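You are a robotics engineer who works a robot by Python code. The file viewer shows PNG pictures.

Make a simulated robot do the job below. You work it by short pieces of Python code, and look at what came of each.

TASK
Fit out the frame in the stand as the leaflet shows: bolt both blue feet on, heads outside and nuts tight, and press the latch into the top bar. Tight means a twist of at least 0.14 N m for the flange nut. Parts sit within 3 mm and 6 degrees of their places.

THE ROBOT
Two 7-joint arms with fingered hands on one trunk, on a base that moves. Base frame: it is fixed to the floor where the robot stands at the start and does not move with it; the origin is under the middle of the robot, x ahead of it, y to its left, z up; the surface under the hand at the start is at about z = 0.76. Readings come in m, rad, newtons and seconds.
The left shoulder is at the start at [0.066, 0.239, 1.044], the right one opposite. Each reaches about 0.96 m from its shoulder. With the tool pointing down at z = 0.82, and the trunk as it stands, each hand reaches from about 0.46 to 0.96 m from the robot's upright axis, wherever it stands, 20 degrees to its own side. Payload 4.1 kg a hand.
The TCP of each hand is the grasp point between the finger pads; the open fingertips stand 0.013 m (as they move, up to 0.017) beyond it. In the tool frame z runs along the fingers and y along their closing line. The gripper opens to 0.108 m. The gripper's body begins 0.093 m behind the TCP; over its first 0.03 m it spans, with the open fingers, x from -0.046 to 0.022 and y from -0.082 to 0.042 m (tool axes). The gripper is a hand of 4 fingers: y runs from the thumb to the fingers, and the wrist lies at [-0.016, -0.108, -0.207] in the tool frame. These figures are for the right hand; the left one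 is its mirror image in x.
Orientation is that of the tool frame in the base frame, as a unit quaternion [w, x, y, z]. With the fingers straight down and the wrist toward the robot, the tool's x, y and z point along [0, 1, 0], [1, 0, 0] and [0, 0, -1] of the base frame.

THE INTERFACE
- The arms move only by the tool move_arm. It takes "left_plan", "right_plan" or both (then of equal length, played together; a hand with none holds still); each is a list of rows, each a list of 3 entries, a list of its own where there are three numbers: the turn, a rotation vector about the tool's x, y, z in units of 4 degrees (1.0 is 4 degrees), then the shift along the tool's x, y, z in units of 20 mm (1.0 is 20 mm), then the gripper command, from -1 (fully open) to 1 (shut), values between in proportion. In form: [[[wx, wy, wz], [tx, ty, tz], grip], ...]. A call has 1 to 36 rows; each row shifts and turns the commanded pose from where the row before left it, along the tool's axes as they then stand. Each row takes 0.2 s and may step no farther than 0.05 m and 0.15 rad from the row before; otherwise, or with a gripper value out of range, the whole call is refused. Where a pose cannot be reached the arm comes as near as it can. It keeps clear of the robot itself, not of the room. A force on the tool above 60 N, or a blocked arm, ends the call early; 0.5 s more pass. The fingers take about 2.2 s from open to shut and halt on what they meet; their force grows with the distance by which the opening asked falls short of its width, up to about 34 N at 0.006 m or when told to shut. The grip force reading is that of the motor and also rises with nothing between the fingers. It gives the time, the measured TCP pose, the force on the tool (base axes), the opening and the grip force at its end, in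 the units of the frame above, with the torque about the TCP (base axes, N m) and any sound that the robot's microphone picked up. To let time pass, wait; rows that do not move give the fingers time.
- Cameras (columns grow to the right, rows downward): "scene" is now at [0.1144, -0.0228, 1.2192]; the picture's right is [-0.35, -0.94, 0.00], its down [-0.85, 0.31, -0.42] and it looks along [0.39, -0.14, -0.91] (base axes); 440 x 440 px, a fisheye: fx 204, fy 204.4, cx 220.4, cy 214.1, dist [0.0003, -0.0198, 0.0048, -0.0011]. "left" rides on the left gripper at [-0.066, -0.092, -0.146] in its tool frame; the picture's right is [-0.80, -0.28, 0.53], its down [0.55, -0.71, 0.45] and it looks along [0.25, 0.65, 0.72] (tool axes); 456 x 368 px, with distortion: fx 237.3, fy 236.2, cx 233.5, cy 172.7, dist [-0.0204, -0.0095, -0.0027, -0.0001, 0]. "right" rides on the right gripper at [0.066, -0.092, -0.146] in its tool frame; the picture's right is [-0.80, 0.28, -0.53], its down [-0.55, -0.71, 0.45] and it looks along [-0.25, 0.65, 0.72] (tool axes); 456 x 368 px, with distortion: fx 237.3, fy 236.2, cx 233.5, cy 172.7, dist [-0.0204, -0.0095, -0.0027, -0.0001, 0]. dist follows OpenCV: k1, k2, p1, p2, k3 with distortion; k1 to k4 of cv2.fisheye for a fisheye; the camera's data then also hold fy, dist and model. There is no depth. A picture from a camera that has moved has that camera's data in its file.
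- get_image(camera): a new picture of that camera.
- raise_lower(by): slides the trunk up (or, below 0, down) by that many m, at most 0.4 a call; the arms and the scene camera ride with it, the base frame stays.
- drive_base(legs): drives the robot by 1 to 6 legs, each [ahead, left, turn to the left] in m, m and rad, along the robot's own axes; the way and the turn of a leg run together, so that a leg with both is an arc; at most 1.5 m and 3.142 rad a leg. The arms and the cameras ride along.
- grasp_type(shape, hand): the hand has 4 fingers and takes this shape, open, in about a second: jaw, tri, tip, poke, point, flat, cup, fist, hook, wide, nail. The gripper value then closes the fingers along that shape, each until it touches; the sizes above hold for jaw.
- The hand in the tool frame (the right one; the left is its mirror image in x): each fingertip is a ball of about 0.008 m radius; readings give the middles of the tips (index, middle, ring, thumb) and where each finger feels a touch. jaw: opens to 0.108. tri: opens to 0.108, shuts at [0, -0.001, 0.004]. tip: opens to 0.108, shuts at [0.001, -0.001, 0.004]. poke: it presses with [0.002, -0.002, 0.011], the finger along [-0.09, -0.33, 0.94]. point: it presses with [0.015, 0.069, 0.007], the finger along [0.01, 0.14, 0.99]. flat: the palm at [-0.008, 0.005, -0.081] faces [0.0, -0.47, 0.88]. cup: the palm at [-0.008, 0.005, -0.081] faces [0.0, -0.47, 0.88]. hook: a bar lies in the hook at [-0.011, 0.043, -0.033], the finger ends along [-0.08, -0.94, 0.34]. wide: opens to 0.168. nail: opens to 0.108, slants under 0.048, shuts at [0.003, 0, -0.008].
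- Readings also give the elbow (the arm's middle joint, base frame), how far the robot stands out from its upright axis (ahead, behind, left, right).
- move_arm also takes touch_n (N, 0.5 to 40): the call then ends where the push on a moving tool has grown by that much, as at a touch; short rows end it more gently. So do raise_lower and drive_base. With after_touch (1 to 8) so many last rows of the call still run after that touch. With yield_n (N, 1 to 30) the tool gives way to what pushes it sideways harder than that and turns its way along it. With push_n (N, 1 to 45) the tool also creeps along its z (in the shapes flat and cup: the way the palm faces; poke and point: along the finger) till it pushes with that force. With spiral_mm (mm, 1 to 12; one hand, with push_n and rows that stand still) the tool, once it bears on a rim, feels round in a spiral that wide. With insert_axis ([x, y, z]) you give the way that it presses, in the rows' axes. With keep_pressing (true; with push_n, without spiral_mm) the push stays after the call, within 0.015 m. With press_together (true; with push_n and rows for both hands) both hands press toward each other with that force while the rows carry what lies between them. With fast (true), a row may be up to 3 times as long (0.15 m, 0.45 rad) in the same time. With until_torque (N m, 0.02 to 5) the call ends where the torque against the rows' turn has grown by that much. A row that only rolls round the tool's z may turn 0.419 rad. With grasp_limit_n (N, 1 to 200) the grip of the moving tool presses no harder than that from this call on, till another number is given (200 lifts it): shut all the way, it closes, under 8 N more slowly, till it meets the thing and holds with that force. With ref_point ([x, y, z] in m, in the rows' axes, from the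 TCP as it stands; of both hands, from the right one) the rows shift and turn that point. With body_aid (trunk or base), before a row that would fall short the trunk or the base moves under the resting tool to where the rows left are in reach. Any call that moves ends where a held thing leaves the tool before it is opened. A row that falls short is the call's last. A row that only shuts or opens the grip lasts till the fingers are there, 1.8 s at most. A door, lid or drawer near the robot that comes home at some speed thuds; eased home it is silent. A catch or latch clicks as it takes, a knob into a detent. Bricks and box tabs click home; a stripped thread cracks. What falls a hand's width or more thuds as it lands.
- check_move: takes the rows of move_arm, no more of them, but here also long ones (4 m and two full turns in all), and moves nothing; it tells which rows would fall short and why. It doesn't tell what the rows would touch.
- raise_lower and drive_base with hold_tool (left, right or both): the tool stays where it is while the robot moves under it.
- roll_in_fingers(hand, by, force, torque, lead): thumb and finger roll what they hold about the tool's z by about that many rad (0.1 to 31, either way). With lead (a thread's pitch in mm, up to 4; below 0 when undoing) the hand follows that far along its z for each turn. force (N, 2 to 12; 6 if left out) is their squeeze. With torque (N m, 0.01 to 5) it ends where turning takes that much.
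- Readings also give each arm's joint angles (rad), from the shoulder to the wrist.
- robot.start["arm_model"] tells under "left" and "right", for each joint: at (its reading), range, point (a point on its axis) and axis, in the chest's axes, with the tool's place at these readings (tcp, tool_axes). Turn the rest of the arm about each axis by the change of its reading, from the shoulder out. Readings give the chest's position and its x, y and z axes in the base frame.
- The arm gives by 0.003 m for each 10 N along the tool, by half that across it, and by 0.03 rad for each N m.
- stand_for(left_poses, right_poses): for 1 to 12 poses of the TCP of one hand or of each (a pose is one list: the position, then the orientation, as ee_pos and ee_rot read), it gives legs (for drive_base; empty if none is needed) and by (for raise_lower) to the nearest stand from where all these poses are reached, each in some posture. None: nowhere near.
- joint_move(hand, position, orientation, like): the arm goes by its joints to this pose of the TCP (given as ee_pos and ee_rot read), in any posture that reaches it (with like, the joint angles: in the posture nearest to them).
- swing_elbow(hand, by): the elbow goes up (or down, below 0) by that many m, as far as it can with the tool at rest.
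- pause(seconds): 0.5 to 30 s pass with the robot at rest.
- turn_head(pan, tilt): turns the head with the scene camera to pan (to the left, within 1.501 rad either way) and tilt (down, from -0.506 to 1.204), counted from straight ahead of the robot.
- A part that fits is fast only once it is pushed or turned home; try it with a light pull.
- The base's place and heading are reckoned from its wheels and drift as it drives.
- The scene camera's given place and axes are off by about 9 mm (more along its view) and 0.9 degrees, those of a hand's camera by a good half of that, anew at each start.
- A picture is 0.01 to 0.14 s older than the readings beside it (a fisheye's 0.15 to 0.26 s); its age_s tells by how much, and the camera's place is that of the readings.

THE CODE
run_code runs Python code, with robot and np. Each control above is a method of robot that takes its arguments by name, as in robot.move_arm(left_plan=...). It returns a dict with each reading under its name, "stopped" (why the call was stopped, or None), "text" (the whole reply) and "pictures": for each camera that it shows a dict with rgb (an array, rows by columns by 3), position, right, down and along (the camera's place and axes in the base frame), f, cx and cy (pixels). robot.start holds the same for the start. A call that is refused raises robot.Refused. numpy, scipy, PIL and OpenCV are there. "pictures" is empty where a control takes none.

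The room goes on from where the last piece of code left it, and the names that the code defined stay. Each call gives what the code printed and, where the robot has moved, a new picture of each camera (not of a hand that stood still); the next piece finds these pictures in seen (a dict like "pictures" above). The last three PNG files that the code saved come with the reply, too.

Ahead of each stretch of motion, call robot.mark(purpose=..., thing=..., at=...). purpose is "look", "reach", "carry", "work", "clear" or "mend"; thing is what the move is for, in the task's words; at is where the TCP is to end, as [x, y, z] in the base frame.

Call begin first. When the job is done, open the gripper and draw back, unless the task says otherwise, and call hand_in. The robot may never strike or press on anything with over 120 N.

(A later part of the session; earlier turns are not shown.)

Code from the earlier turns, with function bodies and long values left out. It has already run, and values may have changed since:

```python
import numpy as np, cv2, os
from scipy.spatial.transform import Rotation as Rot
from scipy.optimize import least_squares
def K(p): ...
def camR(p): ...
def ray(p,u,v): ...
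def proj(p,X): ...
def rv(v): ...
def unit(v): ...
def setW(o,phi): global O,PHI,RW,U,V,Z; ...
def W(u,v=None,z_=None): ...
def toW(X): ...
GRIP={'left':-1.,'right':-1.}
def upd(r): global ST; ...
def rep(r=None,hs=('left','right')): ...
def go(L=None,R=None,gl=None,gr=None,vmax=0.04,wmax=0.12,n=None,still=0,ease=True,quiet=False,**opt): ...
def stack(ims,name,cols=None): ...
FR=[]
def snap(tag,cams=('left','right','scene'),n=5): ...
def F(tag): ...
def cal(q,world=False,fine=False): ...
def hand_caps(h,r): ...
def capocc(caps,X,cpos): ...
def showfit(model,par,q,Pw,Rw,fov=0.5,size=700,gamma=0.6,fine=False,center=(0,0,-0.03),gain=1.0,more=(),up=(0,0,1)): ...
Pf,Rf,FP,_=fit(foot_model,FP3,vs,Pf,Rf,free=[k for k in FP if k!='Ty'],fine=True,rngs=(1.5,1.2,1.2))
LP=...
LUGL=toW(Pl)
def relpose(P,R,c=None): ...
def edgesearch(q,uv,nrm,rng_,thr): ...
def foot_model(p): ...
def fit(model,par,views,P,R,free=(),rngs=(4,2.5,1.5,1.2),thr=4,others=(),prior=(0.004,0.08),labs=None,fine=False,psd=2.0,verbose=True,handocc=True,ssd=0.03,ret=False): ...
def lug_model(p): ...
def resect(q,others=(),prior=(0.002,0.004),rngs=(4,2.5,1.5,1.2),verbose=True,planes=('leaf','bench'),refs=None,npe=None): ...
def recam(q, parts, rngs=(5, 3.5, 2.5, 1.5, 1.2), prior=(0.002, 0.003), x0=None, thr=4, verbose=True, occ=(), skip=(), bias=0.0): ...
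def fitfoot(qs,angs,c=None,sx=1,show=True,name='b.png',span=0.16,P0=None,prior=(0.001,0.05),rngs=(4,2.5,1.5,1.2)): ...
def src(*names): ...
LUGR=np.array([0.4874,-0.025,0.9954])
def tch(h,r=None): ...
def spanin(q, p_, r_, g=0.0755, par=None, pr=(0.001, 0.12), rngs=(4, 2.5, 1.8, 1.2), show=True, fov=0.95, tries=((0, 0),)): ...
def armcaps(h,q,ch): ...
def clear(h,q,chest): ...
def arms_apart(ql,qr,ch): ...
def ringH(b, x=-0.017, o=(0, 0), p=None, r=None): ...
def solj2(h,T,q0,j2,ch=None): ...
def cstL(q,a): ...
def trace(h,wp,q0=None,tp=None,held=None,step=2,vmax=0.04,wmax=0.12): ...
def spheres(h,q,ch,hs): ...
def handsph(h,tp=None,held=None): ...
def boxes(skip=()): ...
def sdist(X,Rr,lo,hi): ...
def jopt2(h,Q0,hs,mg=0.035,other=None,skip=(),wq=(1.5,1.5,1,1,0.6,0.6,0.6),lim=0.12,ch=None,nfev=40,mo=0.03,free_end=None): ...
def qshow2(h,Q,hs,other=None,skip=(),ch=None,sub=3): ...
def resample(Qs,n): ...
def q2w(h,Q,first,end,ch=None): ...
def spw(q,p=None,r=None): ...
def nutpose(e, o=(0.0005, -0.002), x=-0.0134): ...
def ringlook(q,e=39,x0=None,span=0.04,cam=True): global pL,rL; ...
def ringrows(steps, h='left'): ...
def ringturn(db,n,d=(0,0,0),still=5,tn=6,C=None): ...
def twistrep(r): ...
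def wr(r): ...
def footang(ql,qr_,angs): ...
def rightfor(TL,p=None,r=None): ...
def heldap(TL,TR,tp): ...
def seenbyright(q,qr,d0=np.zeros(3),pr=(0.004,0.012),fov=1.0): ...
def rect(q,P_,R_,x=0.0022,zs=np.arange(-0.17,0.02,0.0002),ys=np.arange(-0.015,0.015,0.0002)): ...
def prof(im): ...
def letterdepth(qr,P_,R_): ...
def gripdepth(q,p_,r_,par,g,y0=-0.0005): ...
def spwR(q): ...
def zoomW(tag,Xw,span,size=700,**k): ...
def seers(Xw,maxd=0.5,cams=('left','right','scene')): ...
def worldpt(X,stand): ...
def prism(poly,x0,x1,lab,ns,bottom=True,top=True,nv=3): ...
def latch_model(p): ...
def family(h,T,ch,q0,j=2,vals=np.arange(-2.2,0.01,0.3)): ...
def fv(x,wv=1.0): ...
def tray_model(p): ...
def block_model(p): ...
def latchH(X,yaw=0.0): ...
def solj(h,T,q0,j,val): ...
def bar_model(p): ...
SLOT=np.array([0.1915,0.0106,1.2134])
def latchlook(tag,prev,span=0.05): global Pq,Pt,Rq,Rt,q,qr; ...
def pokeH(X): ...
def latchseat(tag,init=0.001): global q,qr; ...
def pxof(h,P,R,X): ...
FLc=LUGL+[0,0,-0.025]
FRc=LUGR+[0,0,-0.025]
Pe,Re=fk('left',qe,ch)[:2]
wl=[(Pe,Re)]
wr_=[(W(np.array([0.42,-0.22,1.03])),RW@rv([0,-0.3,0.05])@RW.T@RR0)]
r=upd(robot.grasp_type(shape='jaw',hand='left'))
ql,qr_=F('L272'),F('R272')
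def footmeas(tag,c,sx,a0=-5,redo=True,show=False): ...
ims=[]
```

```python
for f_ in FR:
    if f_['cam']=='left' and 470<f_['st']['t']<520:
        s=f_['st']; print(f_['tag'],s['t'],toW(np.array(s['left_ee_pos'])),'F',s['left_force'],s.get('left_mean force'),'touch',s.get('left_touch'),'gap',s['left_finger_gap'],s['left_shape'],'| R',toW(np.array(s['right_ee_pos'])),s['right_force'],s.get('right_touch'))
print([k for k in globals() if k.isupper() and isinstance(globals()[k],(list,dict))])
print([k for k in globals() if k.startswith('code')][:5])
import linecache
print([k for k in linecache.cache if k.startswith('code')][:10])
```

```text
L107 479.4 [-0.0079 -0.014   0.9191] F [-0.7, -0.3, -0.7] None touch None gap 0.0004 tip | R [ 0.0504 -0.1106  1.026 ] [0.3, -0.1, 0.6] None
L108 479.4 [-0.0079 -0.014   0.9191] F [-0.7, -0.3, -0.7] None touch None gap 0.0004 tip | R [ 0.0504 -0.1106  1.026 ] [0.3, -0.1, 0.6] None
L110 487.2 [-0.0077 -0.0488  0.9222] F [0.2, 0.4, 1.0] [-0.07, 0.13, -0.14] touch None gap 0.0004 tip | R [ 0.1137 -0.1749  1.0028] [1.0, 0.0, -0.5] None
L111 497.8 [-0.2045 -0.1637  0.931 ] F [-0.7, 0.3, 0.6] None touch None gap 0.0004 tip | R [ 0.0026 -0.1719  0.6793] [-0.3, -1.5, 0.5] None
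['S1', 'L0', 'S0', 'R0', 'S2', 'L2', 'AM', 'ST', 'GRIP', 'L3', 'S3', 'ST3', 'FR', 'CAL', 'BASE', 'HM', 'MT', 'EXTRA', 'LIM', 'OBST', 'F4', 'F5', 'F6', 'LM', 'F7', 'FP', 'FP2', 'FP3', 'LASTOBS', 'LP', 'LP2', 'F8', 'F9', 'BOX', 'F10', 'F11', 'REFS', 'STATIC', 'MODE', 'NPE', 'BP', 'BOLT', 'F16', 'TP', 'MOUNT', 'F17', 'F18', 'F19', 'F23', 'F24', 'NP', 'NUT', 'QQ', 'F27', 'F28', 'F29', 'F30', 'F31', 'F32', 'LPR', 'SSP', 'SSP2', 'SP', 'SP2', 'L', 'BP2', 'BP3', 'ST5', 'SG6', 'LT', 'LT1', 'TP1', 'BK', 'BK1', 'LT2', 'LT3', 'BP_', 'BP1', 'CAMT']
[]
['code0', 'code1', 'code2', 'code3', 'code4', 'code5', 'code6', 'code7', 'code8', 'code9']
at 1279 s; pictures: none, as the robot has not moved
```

```python
import time
def blue_fit(tag,c,sx,a0s=(-8,-5,-2),labs=None):
    q_=F(tag); ls=(lug_model(dict(LP,sx=float(sx)))[3],W(c),RW); res_=[]
    for a in a0s:
        P_,R_,_,ob=fit(foot_model,FP,[(q_,None)],W(c+[0,0,-0.0012]),RW@rv([np.radians(a),0,0]),fine=True,others=[ls],rngs=(3.5,2.5,1.5,1.2),prior=(0.002,np.array([0.1,0.012,0.012])),verbose=False,ssd=0.01,labs=labs)
        res_.append((sum(float(np.sum(o[3])) for o in ob if len(o[0])),P_,R_))
    sc,P_,R_=max(res_,key=lambda x:x[0]); return sc,(toW(P_)-c)*1000,np.degrees(Rot.from_matrix(RW.T@R_).as_rotvec())
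t0=time.time()
for nm,c,sx in (('R',LUGR,-1),):
    for f_ in FR:
        if f_['cam']=='scene' or f_['st']['t']<700: continue
        X=W(c+[0,0,-0.05]); d=X-f_['position']; dist=np.linalg.norm(d)
        if d@f_['along']/dist<0.6 or dist>0.33 or abs((RW.T@d)[0])/dist<0.68: continue
        px=proj(f_,X)
        if not(25<px[0]<430 and 25<px[1]<343): continue
        try:
            sc,p,rv_=blue_fit(f_['tag'],c,sx,a0s=(-6,)); 
            if sc>75: print(f_['tag'],round(f_['st']['t']),'e' in f_,round(sc),p.round(1),rv_.round(1))
        except Exception as e: pass
        if time.time()-t0>100: break
```

```text
R166 710 True 92 [ 1.5 -0.9 -3.8] [-4.4  0.4 -2.4]
L172 736 True 106 [-0.3 -0.8 -3.5] [-6.1 -0.  -1.5]
L173 738 True 105 [-0.7 -0.6 -3.4] [-6.3 -0.5 -1.5]
L174 740 True 103 [-1.4 -0.8 -3.5] [-6.2  0.  -1.1]
L175 742 True 102 [-0.9 -0.5 -3.2] [-6.  -0.4  0.2]
L176 748 True 85 [ 3.2  0.7 -1.3] [-8.5 -0.4 -1.1]
R176 748 True 87 [ 1.3 -1.3 -1.8] [-7.6 -0.7 -0.9]
L177 755 True 112 [-0.2  0.1 -1.9] [-9.3 -0.9 -1.2]
R177 755 True 77 [-1.9  2.1 -1.2] [-8.6  0.1 -0. ]
L178 771 True 76 [-4.4 -1.2 -4. ] [-12.9  -0.5  -1.2]
L179 778 True 82 [-1.8  0.9 -3.3] [-8.   1.5  1.6]
R196 878 True 92 [-0.4  0.1 -1.4] [-4.9  0.4 -4.6]
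R197 883 True 99 [ 1.3 -0.4 -2.8] [-5.5  0.6 -2.2]
R200 902 True 104 [0.3 0.2 1. ] [-5.4 -1.3 -0.1]
R212 996 True 95 [ 2.5  0.3 -3. ] [-6.4  0.1  0.7]
L240 1152 True 105 [-0.8  0.2 -2.4] [-6.6  0.4 -1.4]
L241 1157 True 92 [ 0.3  0.3 -2.6] [-6.6  1.1 -0.5]
L242 1162 True 92 [-0.6 -0.3 -1.5] [-5.4  0.3  0.2]
R242b 1162 True 93 [ 2.4  1.6 -1.7] [-6.1  1.   0.9]
L243 1169 True 108 [ 0.6  0.3 -2. ] [-4.9  1.   1.2]
R243 1169 True 94 [ 2.4  0.8 -3.8] [-5.5 -0.6  0.1]
L244 1176 True 113 [-1.  -0.3 -0.3] [-3.7  0.4  1.9]
L246 1185 True 91 [ 0.9  0.6 -2. ] [-7.2 -0.4  1.5]
L247 1191 True 90 [ 1.4 -0.  -3.4] [-5.6  2.1  0.2]
L248 1192 True 88 [-1.4  0.1 -1.9] [-6.5  1.3  1.8]
L249 1194 True 89 [ 0.7  1.1 -2.5] [-6.7  1.2  1.7]
R249 1194 True 138 [-1.  -0.6 -1.8] [-5.1 -0.6  2.3]
at 1279 s; pictures: none, as the robot has not moved
```

```python
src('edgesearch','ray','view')
def lineplane(q_,c_,A,B,rg=2.5,n=40,thr=3,trim=0.12,occ=None):
    # subpixel line near the projection of the 3D segment A-B -> normal of the plane through the camera (W axes)
    s_=np.linspace(trim,1-trim,n)[:,None]; X=A+s_*(B-A); uv=proj(c_,X); d=proj(c_,X+unit(B-A)*1e-4)-uv; nrm=np.c_[-d[:,1],d[:,0]]/np.linalg.norm(d,axis=1)[:,None]
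    ok=(uv.min(1)>4)&(uv[:,0]<451)&(uv[:,1]<363)
    for h in('left','right'): ok&=~capocc(hand_caps(h,q_['st']),X,c_['position'])
    if ok.sum()<10: return None
    uv,nrm,s_=uv[ok],nrm[ok],s_[ok,0]; off=np.zeros(len(uv))
    for r_ in (rg,1.2,0.9):
        s,f,g=edgesearch(q_,uv+off[:,None]*nrm,nrm,r_,thr)
        if f.sum()<10: return None
        y=(off+s)[f]; x=s_[f]; p=least_squares(lambda p:p[0]+p[1]*(x-0.5)-y,[np.median(y),0],loss='cauchy',f_scale=0.15).x; off=p[0]+p[1]*(s_-0.5)
    rms=np.sqrt(np.median((p[0]+p[1]*(x-0.5)-y)**2))
    m=uv+off[:,None]*nrm; a,b=ray(c_,*m[0]),ray(c_,*m[-1])
    return RW.T@unit(np.cross(a,b)),rms,np.linalg.norm(m[0]-m[-1]),f.mean(),m
def edgeangles(tag,c,sx,a0=-6,draw=False):
    q_=F(tag); ls=(lug_model(dict(LP,sx=float(sx)))[3],W(c),RW)
    P_,R_,_,ob=fit(foot_model,FP,[(q_,None)],W(c+[0,0,-0.0015]),RW@rv([np.radians(a0),0,0]),fine=True,others=[ls],rngs=(3.5,2.5,1.5,1.2),prior=(0.002,np.array([0.05,0.012,0.012])),verbose=False,ssd=0.01)
    c_=cal(q_,fine=True); side=np.sign(toW(c_['position'])[0]-c[0]); tb=FP['tb']
    pt=lambda x,y,z_:P_+R_@np.array([x,y,z_])/1000
    A=(FP['Ay'],FP['Az']);T=(FP['Ty'],FP['Tz']);C=(FP['Cy'],FP['Cz']);B=(FP['By'],FP['Az'])
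    out=[]; ms=[]
    for nm,x,a,b in (('top',side*tb,A,B),('frontfar',-side*tb,A,T),('botnear',side*tb,T,C),('botfar',-side*tb,T,C),('back',side*tb,B,C)):
        o=lineplane(q_,c_,pt(x,*a),pt(x,*b),rg=1.5)
        if o is None: continue
        n=o[0]; dd=np.array([n[2],-n[1]]); d0=unit(np.array(b)-np.array(a)); dd*=np.sign(dd@d0)
        ang=np.degrees(np.arctan2(d0[0]*dd[1]-d0[1]*dd[0],d0@dd)); out.append(f'{nm} {ang:.2f} (rms {o[1]:.2f} L{o[2]:.0f} yawsens {n[0]/np.hypot(n[1],n[2]):.2f})'); ms.append(o[4])
    lp=lambda x,y,z_:W(c+np.array([x*sx,y,z_])/1000)
    xs=(LP['p0'],LP['p1']); near=xs[1] if side*sx>0 else xs[0]; far=xs[0] if side*sx>0 else xs[1]
    for nm,x,y,z0,z1 in (('postback',near,LP['pb'],-110,110),('postfront',far,LP['pf'],40,140)):
        o=lineplane(q_,c_,lp(x,y,z0),lp(x,y,z1),rg=2.5,n=80,trim=0)
        if o is None: continue
        n=o[0]; out.append(f'{nm} {np.degrees(np.arctan(n[2]/n[1])):.2f} (rms {o[1]:.2f} L{o[2]:.0f})'); ms.append(o[4])
    print(tag,round(q_['st']['t']),'fit',np.degrees(Rot.from_matrix(RW.T@R_).as_rotvec()).round(1),' | '.join(out))
for t in ('L172','L173','L174','L175','L240','L248','L249','R249','R239','R212','L272'): edgeangles(t,LUGR,-1)
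for t in ('R272','L111'): edgeangles(t,LUGL,1)
```

```text
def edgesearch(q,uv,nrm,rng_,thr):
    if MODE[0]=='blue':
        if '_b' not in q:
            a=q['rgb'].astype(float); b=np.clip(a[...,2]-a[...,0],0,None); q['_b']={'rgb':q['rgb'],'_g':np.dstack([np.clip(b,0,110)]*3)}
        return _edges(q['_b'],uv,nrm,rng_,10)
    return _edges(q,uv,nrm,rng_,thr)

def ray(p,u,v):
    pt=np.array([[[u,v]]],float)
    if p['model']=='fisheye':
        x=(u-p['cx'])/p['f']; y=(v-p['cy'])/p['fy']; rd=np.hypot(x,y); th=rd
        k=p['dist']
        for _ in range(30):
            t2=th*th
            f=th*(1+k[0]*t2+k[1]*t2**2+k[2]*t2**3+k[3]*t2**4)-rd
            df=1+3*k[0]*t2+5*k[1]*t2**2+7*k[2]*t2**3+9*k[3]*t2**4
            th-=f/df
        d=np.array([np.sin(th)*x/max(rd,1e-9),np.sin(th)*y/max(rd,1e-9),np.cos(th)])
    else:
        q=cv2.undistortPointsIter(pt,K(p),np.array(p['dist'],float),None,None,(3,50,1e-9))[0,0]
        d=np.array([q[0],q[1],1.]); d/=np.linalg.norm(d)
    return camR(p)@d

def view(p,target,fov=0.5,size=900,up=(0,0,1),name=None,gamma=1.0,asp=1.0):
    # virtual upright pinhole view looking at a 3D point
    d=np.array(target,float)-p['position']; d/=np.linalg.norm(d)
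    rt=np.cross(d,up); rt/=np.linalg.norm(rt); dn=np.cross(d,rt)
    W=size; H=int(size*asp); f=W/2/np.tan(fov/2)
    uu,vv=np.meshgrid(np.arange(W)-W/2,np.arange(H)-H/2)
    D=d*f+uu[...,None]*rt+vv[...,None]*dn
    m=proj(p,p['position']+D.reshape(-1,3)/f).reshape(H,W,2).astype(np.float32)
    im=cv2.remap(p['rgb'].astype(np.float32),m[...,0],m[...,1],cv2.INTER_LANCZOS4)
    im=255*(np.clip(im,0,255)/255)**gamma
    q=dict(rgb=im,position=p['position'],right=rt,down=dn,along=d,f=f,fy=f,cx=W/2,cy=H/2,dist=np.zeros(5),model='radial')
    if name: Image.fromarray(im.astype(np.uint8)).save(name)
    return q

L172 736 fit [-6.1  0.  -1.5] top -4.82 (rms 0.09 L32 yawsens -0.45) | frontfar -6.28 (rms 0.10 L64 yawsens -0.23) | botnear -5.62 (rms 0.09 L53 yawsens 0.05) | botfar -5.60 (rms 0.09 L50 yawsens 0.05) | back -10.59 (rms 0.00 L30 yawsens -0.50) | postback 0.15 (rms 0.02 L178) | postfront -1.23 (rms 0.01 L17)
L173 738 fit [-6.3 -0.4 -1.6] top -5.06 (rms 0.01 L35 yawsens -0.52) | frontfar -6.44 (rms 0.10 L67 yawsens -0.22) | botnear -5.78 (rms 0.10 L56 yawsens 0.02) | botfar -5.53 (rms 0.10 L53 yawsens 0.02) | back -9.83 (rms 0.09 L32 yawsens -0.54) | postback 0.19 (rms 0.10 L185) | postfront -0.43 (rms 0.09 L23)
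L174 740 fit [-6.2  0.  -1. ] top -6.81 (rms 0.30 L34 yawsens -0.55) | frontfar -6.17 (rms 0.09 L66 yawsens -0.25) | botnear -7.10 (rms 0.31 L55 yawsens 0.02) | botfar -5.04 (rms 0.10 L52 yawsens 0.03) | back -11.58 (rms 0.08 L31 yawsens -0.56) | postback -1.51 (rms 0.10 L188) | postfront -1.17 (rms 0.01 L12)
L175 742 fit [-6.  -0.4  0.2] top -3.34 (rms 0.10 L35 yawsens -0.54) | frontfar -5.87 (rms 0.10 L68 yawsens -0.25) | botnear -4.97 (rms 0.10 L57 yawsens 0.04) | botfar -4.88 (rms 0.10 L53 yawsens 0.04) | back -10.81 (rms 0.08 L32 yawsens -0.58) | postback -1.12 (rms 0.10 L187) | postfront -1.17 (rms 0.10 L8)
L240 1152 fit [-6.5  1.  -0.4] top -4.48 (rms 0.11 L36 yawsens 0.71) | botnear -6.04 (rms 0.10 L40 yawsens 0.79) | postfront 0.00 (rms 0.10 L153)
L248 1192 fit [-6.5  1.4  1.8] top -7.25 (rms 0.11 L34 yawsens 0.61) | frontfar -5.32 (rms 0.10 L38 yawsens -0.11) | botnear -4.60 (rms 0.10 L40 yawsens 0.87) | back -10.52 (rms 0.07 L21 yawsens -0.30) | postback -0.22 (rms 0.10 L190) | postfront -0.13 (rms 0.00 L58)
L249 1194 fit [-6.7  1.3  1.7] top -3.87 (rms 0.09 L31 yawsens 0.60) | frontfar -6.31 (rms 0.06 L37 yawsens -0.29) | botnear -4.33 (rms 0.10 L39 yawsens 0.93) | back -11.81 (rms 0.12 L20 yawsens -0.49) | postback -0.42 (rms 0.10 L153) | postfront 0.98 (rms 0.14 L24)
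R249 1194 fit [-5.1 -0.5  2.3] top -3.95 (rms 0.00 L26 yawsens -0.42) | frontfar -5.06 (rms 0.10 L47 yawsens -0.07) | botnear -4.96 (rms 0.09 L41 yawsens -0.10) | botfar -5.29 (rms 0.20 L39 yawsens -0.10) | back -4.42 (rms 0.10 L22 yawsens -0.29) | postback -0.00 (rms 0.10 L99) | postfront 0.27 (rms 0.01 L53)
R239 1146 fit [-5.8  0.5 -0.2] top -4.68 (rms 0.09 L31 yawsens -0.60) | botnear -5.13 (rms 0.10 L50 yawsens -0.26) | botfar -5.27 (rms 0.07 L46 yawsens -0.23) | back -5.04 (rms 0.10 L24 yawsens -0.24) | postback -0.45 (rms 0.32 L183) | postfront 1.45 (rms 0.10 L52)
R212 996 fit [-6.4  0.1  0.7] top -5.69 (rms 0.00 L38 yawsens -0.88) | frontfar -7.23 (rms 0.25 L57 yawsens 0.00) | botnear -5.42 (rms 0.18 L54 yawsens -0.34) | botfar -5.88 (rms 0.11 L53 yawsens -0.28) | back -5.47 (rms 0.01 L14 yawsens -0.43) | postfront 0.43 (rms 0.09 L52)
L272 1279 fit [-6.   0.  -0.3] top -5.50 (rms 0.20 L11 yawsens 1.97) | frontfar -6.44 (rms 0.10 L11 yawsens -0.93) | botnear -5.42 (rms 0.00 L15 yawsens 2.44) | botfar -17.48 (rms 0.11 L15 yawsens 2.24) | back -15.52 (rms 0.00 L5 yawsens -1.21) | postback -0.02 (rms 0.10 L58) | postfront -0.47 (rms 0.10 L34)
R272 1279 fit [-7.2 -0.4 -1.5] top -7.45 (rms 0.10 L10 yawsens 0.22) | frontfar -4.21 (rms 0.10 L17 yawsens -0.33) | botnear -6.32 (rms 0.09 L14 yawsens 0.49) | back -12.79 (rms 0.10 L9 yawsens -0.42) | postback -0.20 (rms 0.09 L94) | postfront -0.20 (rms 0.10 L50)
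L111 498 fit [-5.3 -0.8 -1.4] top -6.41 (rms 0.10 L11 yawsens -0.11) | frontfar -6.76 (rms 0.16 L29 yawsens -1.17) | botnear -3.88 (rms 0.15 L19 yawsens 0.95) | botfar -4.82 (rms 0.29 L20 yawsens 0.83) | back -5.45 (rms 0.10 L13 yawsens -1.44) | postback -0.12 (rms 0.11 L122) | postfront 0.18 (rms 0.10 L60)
at 1279 s; pictures: none, as the robot has not moved
```

```python
from scipy.special import erf as erf_
def lineplane(q_,c_,A,B,rg=2.5,n=40,thr=3,trim=0.12,band=2.6,_old=lineplane):
    o=_old(q_,c_,A,B,rg=rg,n=n,thr=thr,trim=trim)
    if o is None: return None
    m=o[4]; im=q_['rgb'].astype(float)
    # work in an ideal pinhole picture so that the line is straight
    Rc=camR(c_); und=lambda uv:cv2.undistortPointsIter(np.array(uv,float).reshape(-1,1,2),K(c_),np.array(c_['dist'],float),None,None,(3,30,1e-9))[:,0]*c_['f']
    mu=und(m); a,b=mu[0],mu[-1]; L=np.linalg.norm(b-a); t=(b-a)/L; nn=np.array([-t[1],t[0]])
    x0,y0=np.maximum(m.min(0)-5,0).astype(int); x1,y1=np.minimum(m.max(0)+6,[456,368]).astype(int)
    xx,yy=np.meshgrid(np.arange(x0,x1),np.arange(y0,y1)); uv=np.c_[xx.ravel(),yy.ravel()]; U_=und(uv)
    s=(U_-a)@t/L-0.5; d=(U_-a)@nn; near=np.min(np.linalg.norm(uv[:,None]-m[None],axis=2),1)<band+2
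    k=(abs(s)<0.5)&(abs(d)<band)&near; s,d=s[k],d[k]; I=im[uv[k,1],uv[k,0]]
    def res(p):
        e=0.5*(1+erf_((d-p[0]-p[1]*s)/(abs(p[2])*1.414))); Bm=np.c_[e,1-e,e*s,(1-e)*s]
        r=I-Bm@np.linalg.lstsq(Bm,I,rcond=None)[0]; return np.r_[r.ravel(),(p[2]-0.7)*10]
    s_=least_squares(res,[0,0,0.7],loss='soft_l1',f_scale=6); p=s_.x
    sd=np.sqrt(np.linalg.inv(s_.jac.T@s_.jac)[1,1])*np.std(s_.fun)*1.7
    a2=a+nn*(p[0]-p[1]/2); b2=b+nn*(p[0]+p[1]/2)
    n3=Rc@np.cross(np.r_[a2/c_['f'],1],np.r_[b2/c_['f'],1])
    return RW.T@unit(n3),np.degrees(sd/L),L,1,m
for t in ('L172','L173','L174','L175','L240','L248','L249','R249','R239','R212','L272'): edgeangles(t,LUGR,-1)
for t in ('R272','L111'): edgeangles(t,LUGL,1)
```

```text
L172 736 fit [-6.1  0.  -1.5] top -4.76 (rms 0.20 L33 yawsens -0.45) | frontfar -5.77 (rms 0.44 L68 yawsens -0.23) | botnear -5.69 (rms 0.34 L55 yawsens 0.05) | botfar -6.54 (rms 0.60 L52 yawsens 0.05) | back -10.05 (rms 0.25 L32 yawsens -0.50) | postback 0.04 (rms 0.04 L183) | postfront -0.97 (rms 0.42 L17)
L173 738 fit [-6.3 -0.4 -1.6] top -5.04 (rms 0.17 L35 yawsens -0.52) | frontfar -5.94 (rms 0.47 L71 yawsens -0.22) | botnear -5.79 (rms 0.23 L58 yawsens 0.02) | botfar -6.21 (rms 0.47 L55 yawsens 0.02) | back -9.88 (rms 0.18 L33 yawsens -0.54) | postback 0.03 (rms 0.05 L191) | postfront -0.66 (rms 0.35 L23)
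L174 740 fit [-6.2  0.  -1. ] top -4.45 (rms 0.20 L34 yawsens -0.54) | frontfar -5.95 (rms 0.44 L69 yawsens -0.25) | botnear -5.63 (rms 0.41 L56 yawsens 0.03) | botfar -6.11 (rms 0.63 L53 yawsens 0.03) | back -11.50 (rms 0.16 L32 yawsens -0.56) | postback -1.00 (rms 0.05 L193) | postfront -0.92 (rms 0.90 L12)
L175 742 fit [-6.  -0.4  0.2] top -2.99 (rms 0.17 L35 yawsens -0.54) | frontfar -5.20 (rms 0.50 L71 yawsens -0.26) | botnear -5.05 (rms 0.21 L59 yawsens 0.04) | botfar -5.55 (rms 0.59 L55 yawsens 0.04) | back -10.68 (rms 0.17 L33 yawsens -0.58) | postback -0.54 (rms 0.04 L192) | postfront -0.90 (rms 0.92 L8)
L240 1152 fit [-6.5  1.  -0.4] top -4.84 (rms 0.39 L37 yawsens 0.71) | botnear -18.30 (rms 1.89 L40 yawsens 0.89) | postfront -0.06 (rms 0.02 L171)
L248 1192 fit [-6.5  1.4  1.8] top -3.82 (rms 0.29 L34 yawsens 0.63) | frontfar 21.06 (rms 41.34 L38 yawsens 0.23) | botnear -4.13 (rms 1.03 L40 yawsens 0.87) | back -17.61 (rms 1.92 L21 yawsens -0.38) | postback -0.25 (rms 0.04 L196) | postfront -0.14 (rms 0.07 L62)
L249 1194 fit [-6.7  1.3  1.7] top -3.71 (rms 0.23 L31 yawsens 0.60) | frontfar 12.19 (rms 8.66 L37 yawsens -0.06) | botnear -14.77 (rms 1.37 L39 yawsens 0.95) | back -11.47 (rms 0.80 L21 yawsens -0.49) | postback -0.39 (rms 0.04 L158) | postfront 0.82 (rms 1.33 L26)
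R249 1194 fit [-5.1 -0.5  2.3] top -4.05 (rms 0.14 L27 yawsens -0.42) | frontfar -5.24 (rms 0.53 L48 yawsens -0.07) | botnear -4.82 (rms 0.36 L42 yawsens -0.10) | botfar -24.40 (rms 7.36 L40 yawsens -0.10) | back -4.49 (rms 0.37 L23 yawsens -0.29) | postback -0.10 (rms 0.01 L103) | postfront 0.44 (rms 0.33 L53)
R239 1146 fit [-5.8  0.5 -0.2] top -4.61 (rms 0.15 L31 yawsens -0.60) | botnear -4.03 (rms 0.28 L51 yawsens -0.26) | botfar -0.70 (rms 0.84 L47 yawsens -0.22) | back -4.77 (rms 0.39 L24 yawsens -0.24) | postback 1.16 (rms 0.02 L186) | postfront 2.02 (rms 0.48 L52)
R212 996 fit [-6.4  0.1  0.7] top -5.65 (rms 0.13 L38 yawsens -0.88) | frontfar -1.14 (rms 0.77 L57 yawsens -0.05) | botnear -5.29 (rms 0.17 L55 yawsens -0.34) | botfar -13.19 (rms 1.14 L54 yawsens -0.32) | back -5.16 (rms 0.43 L15 yawsens -0.44) | postfront -0.58 (rms 0.55 L52)
L272 1279 fit [-6.   0.  -0.3] top -6.10 (rms 1.16 L11 yawsens 1.95) | frontfar -4.15 (rms 2.88 L11 yawsens -0.85) | botnear -4.05 (rms 3.67 L15 yawsens 2.43) | botfar -77.67 (rms 7.62 L15 yawsens 0.96) | back -63.36 (rms 14.02 L5 yawsens -2.33) | postback 0.01 (rms 0.11 L58) | postfront -0.47 (rms 0.11 L34)
R272 1279 fit [-7.2 -0.4 -1.5] top -7.79 (rms 1.20 L10 yawsens 0.22) | frontfar -4.32 (rms 0.60 L17 yawsens -0.33) | botnear -5.91 (rms 1.94 L14 yawsens 0.49) | back -18.72 (rms 2.48 L9 yawsens -0.44) | postback -0.16 (rms 0.02 L95) | postfront -0.36 (rms 0.05 L51)
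L111 498 fit [-5.3 -0.8 -1.4] top -5.56 (rms 1.63 L11 yawsens -0.09) | frontfar -7.27 (rms 1.00 L29 yawsens -1.17) | botnear -3.07 (rms 2.82 L20 yawsens 0.96) | botfar 74.65 (rms 30.11 L20 yawsens 1.02) | back -4.14 (rms 0.76 L13 yawsens -1.44) | postback -0.09 (rms 0.21 L124) | postfront 0.15 (rms 0.05 L60)
at 1279 s; pictures: none, as the robot has not moved
```

Request:
hand_in()

```text
Handed in.
```

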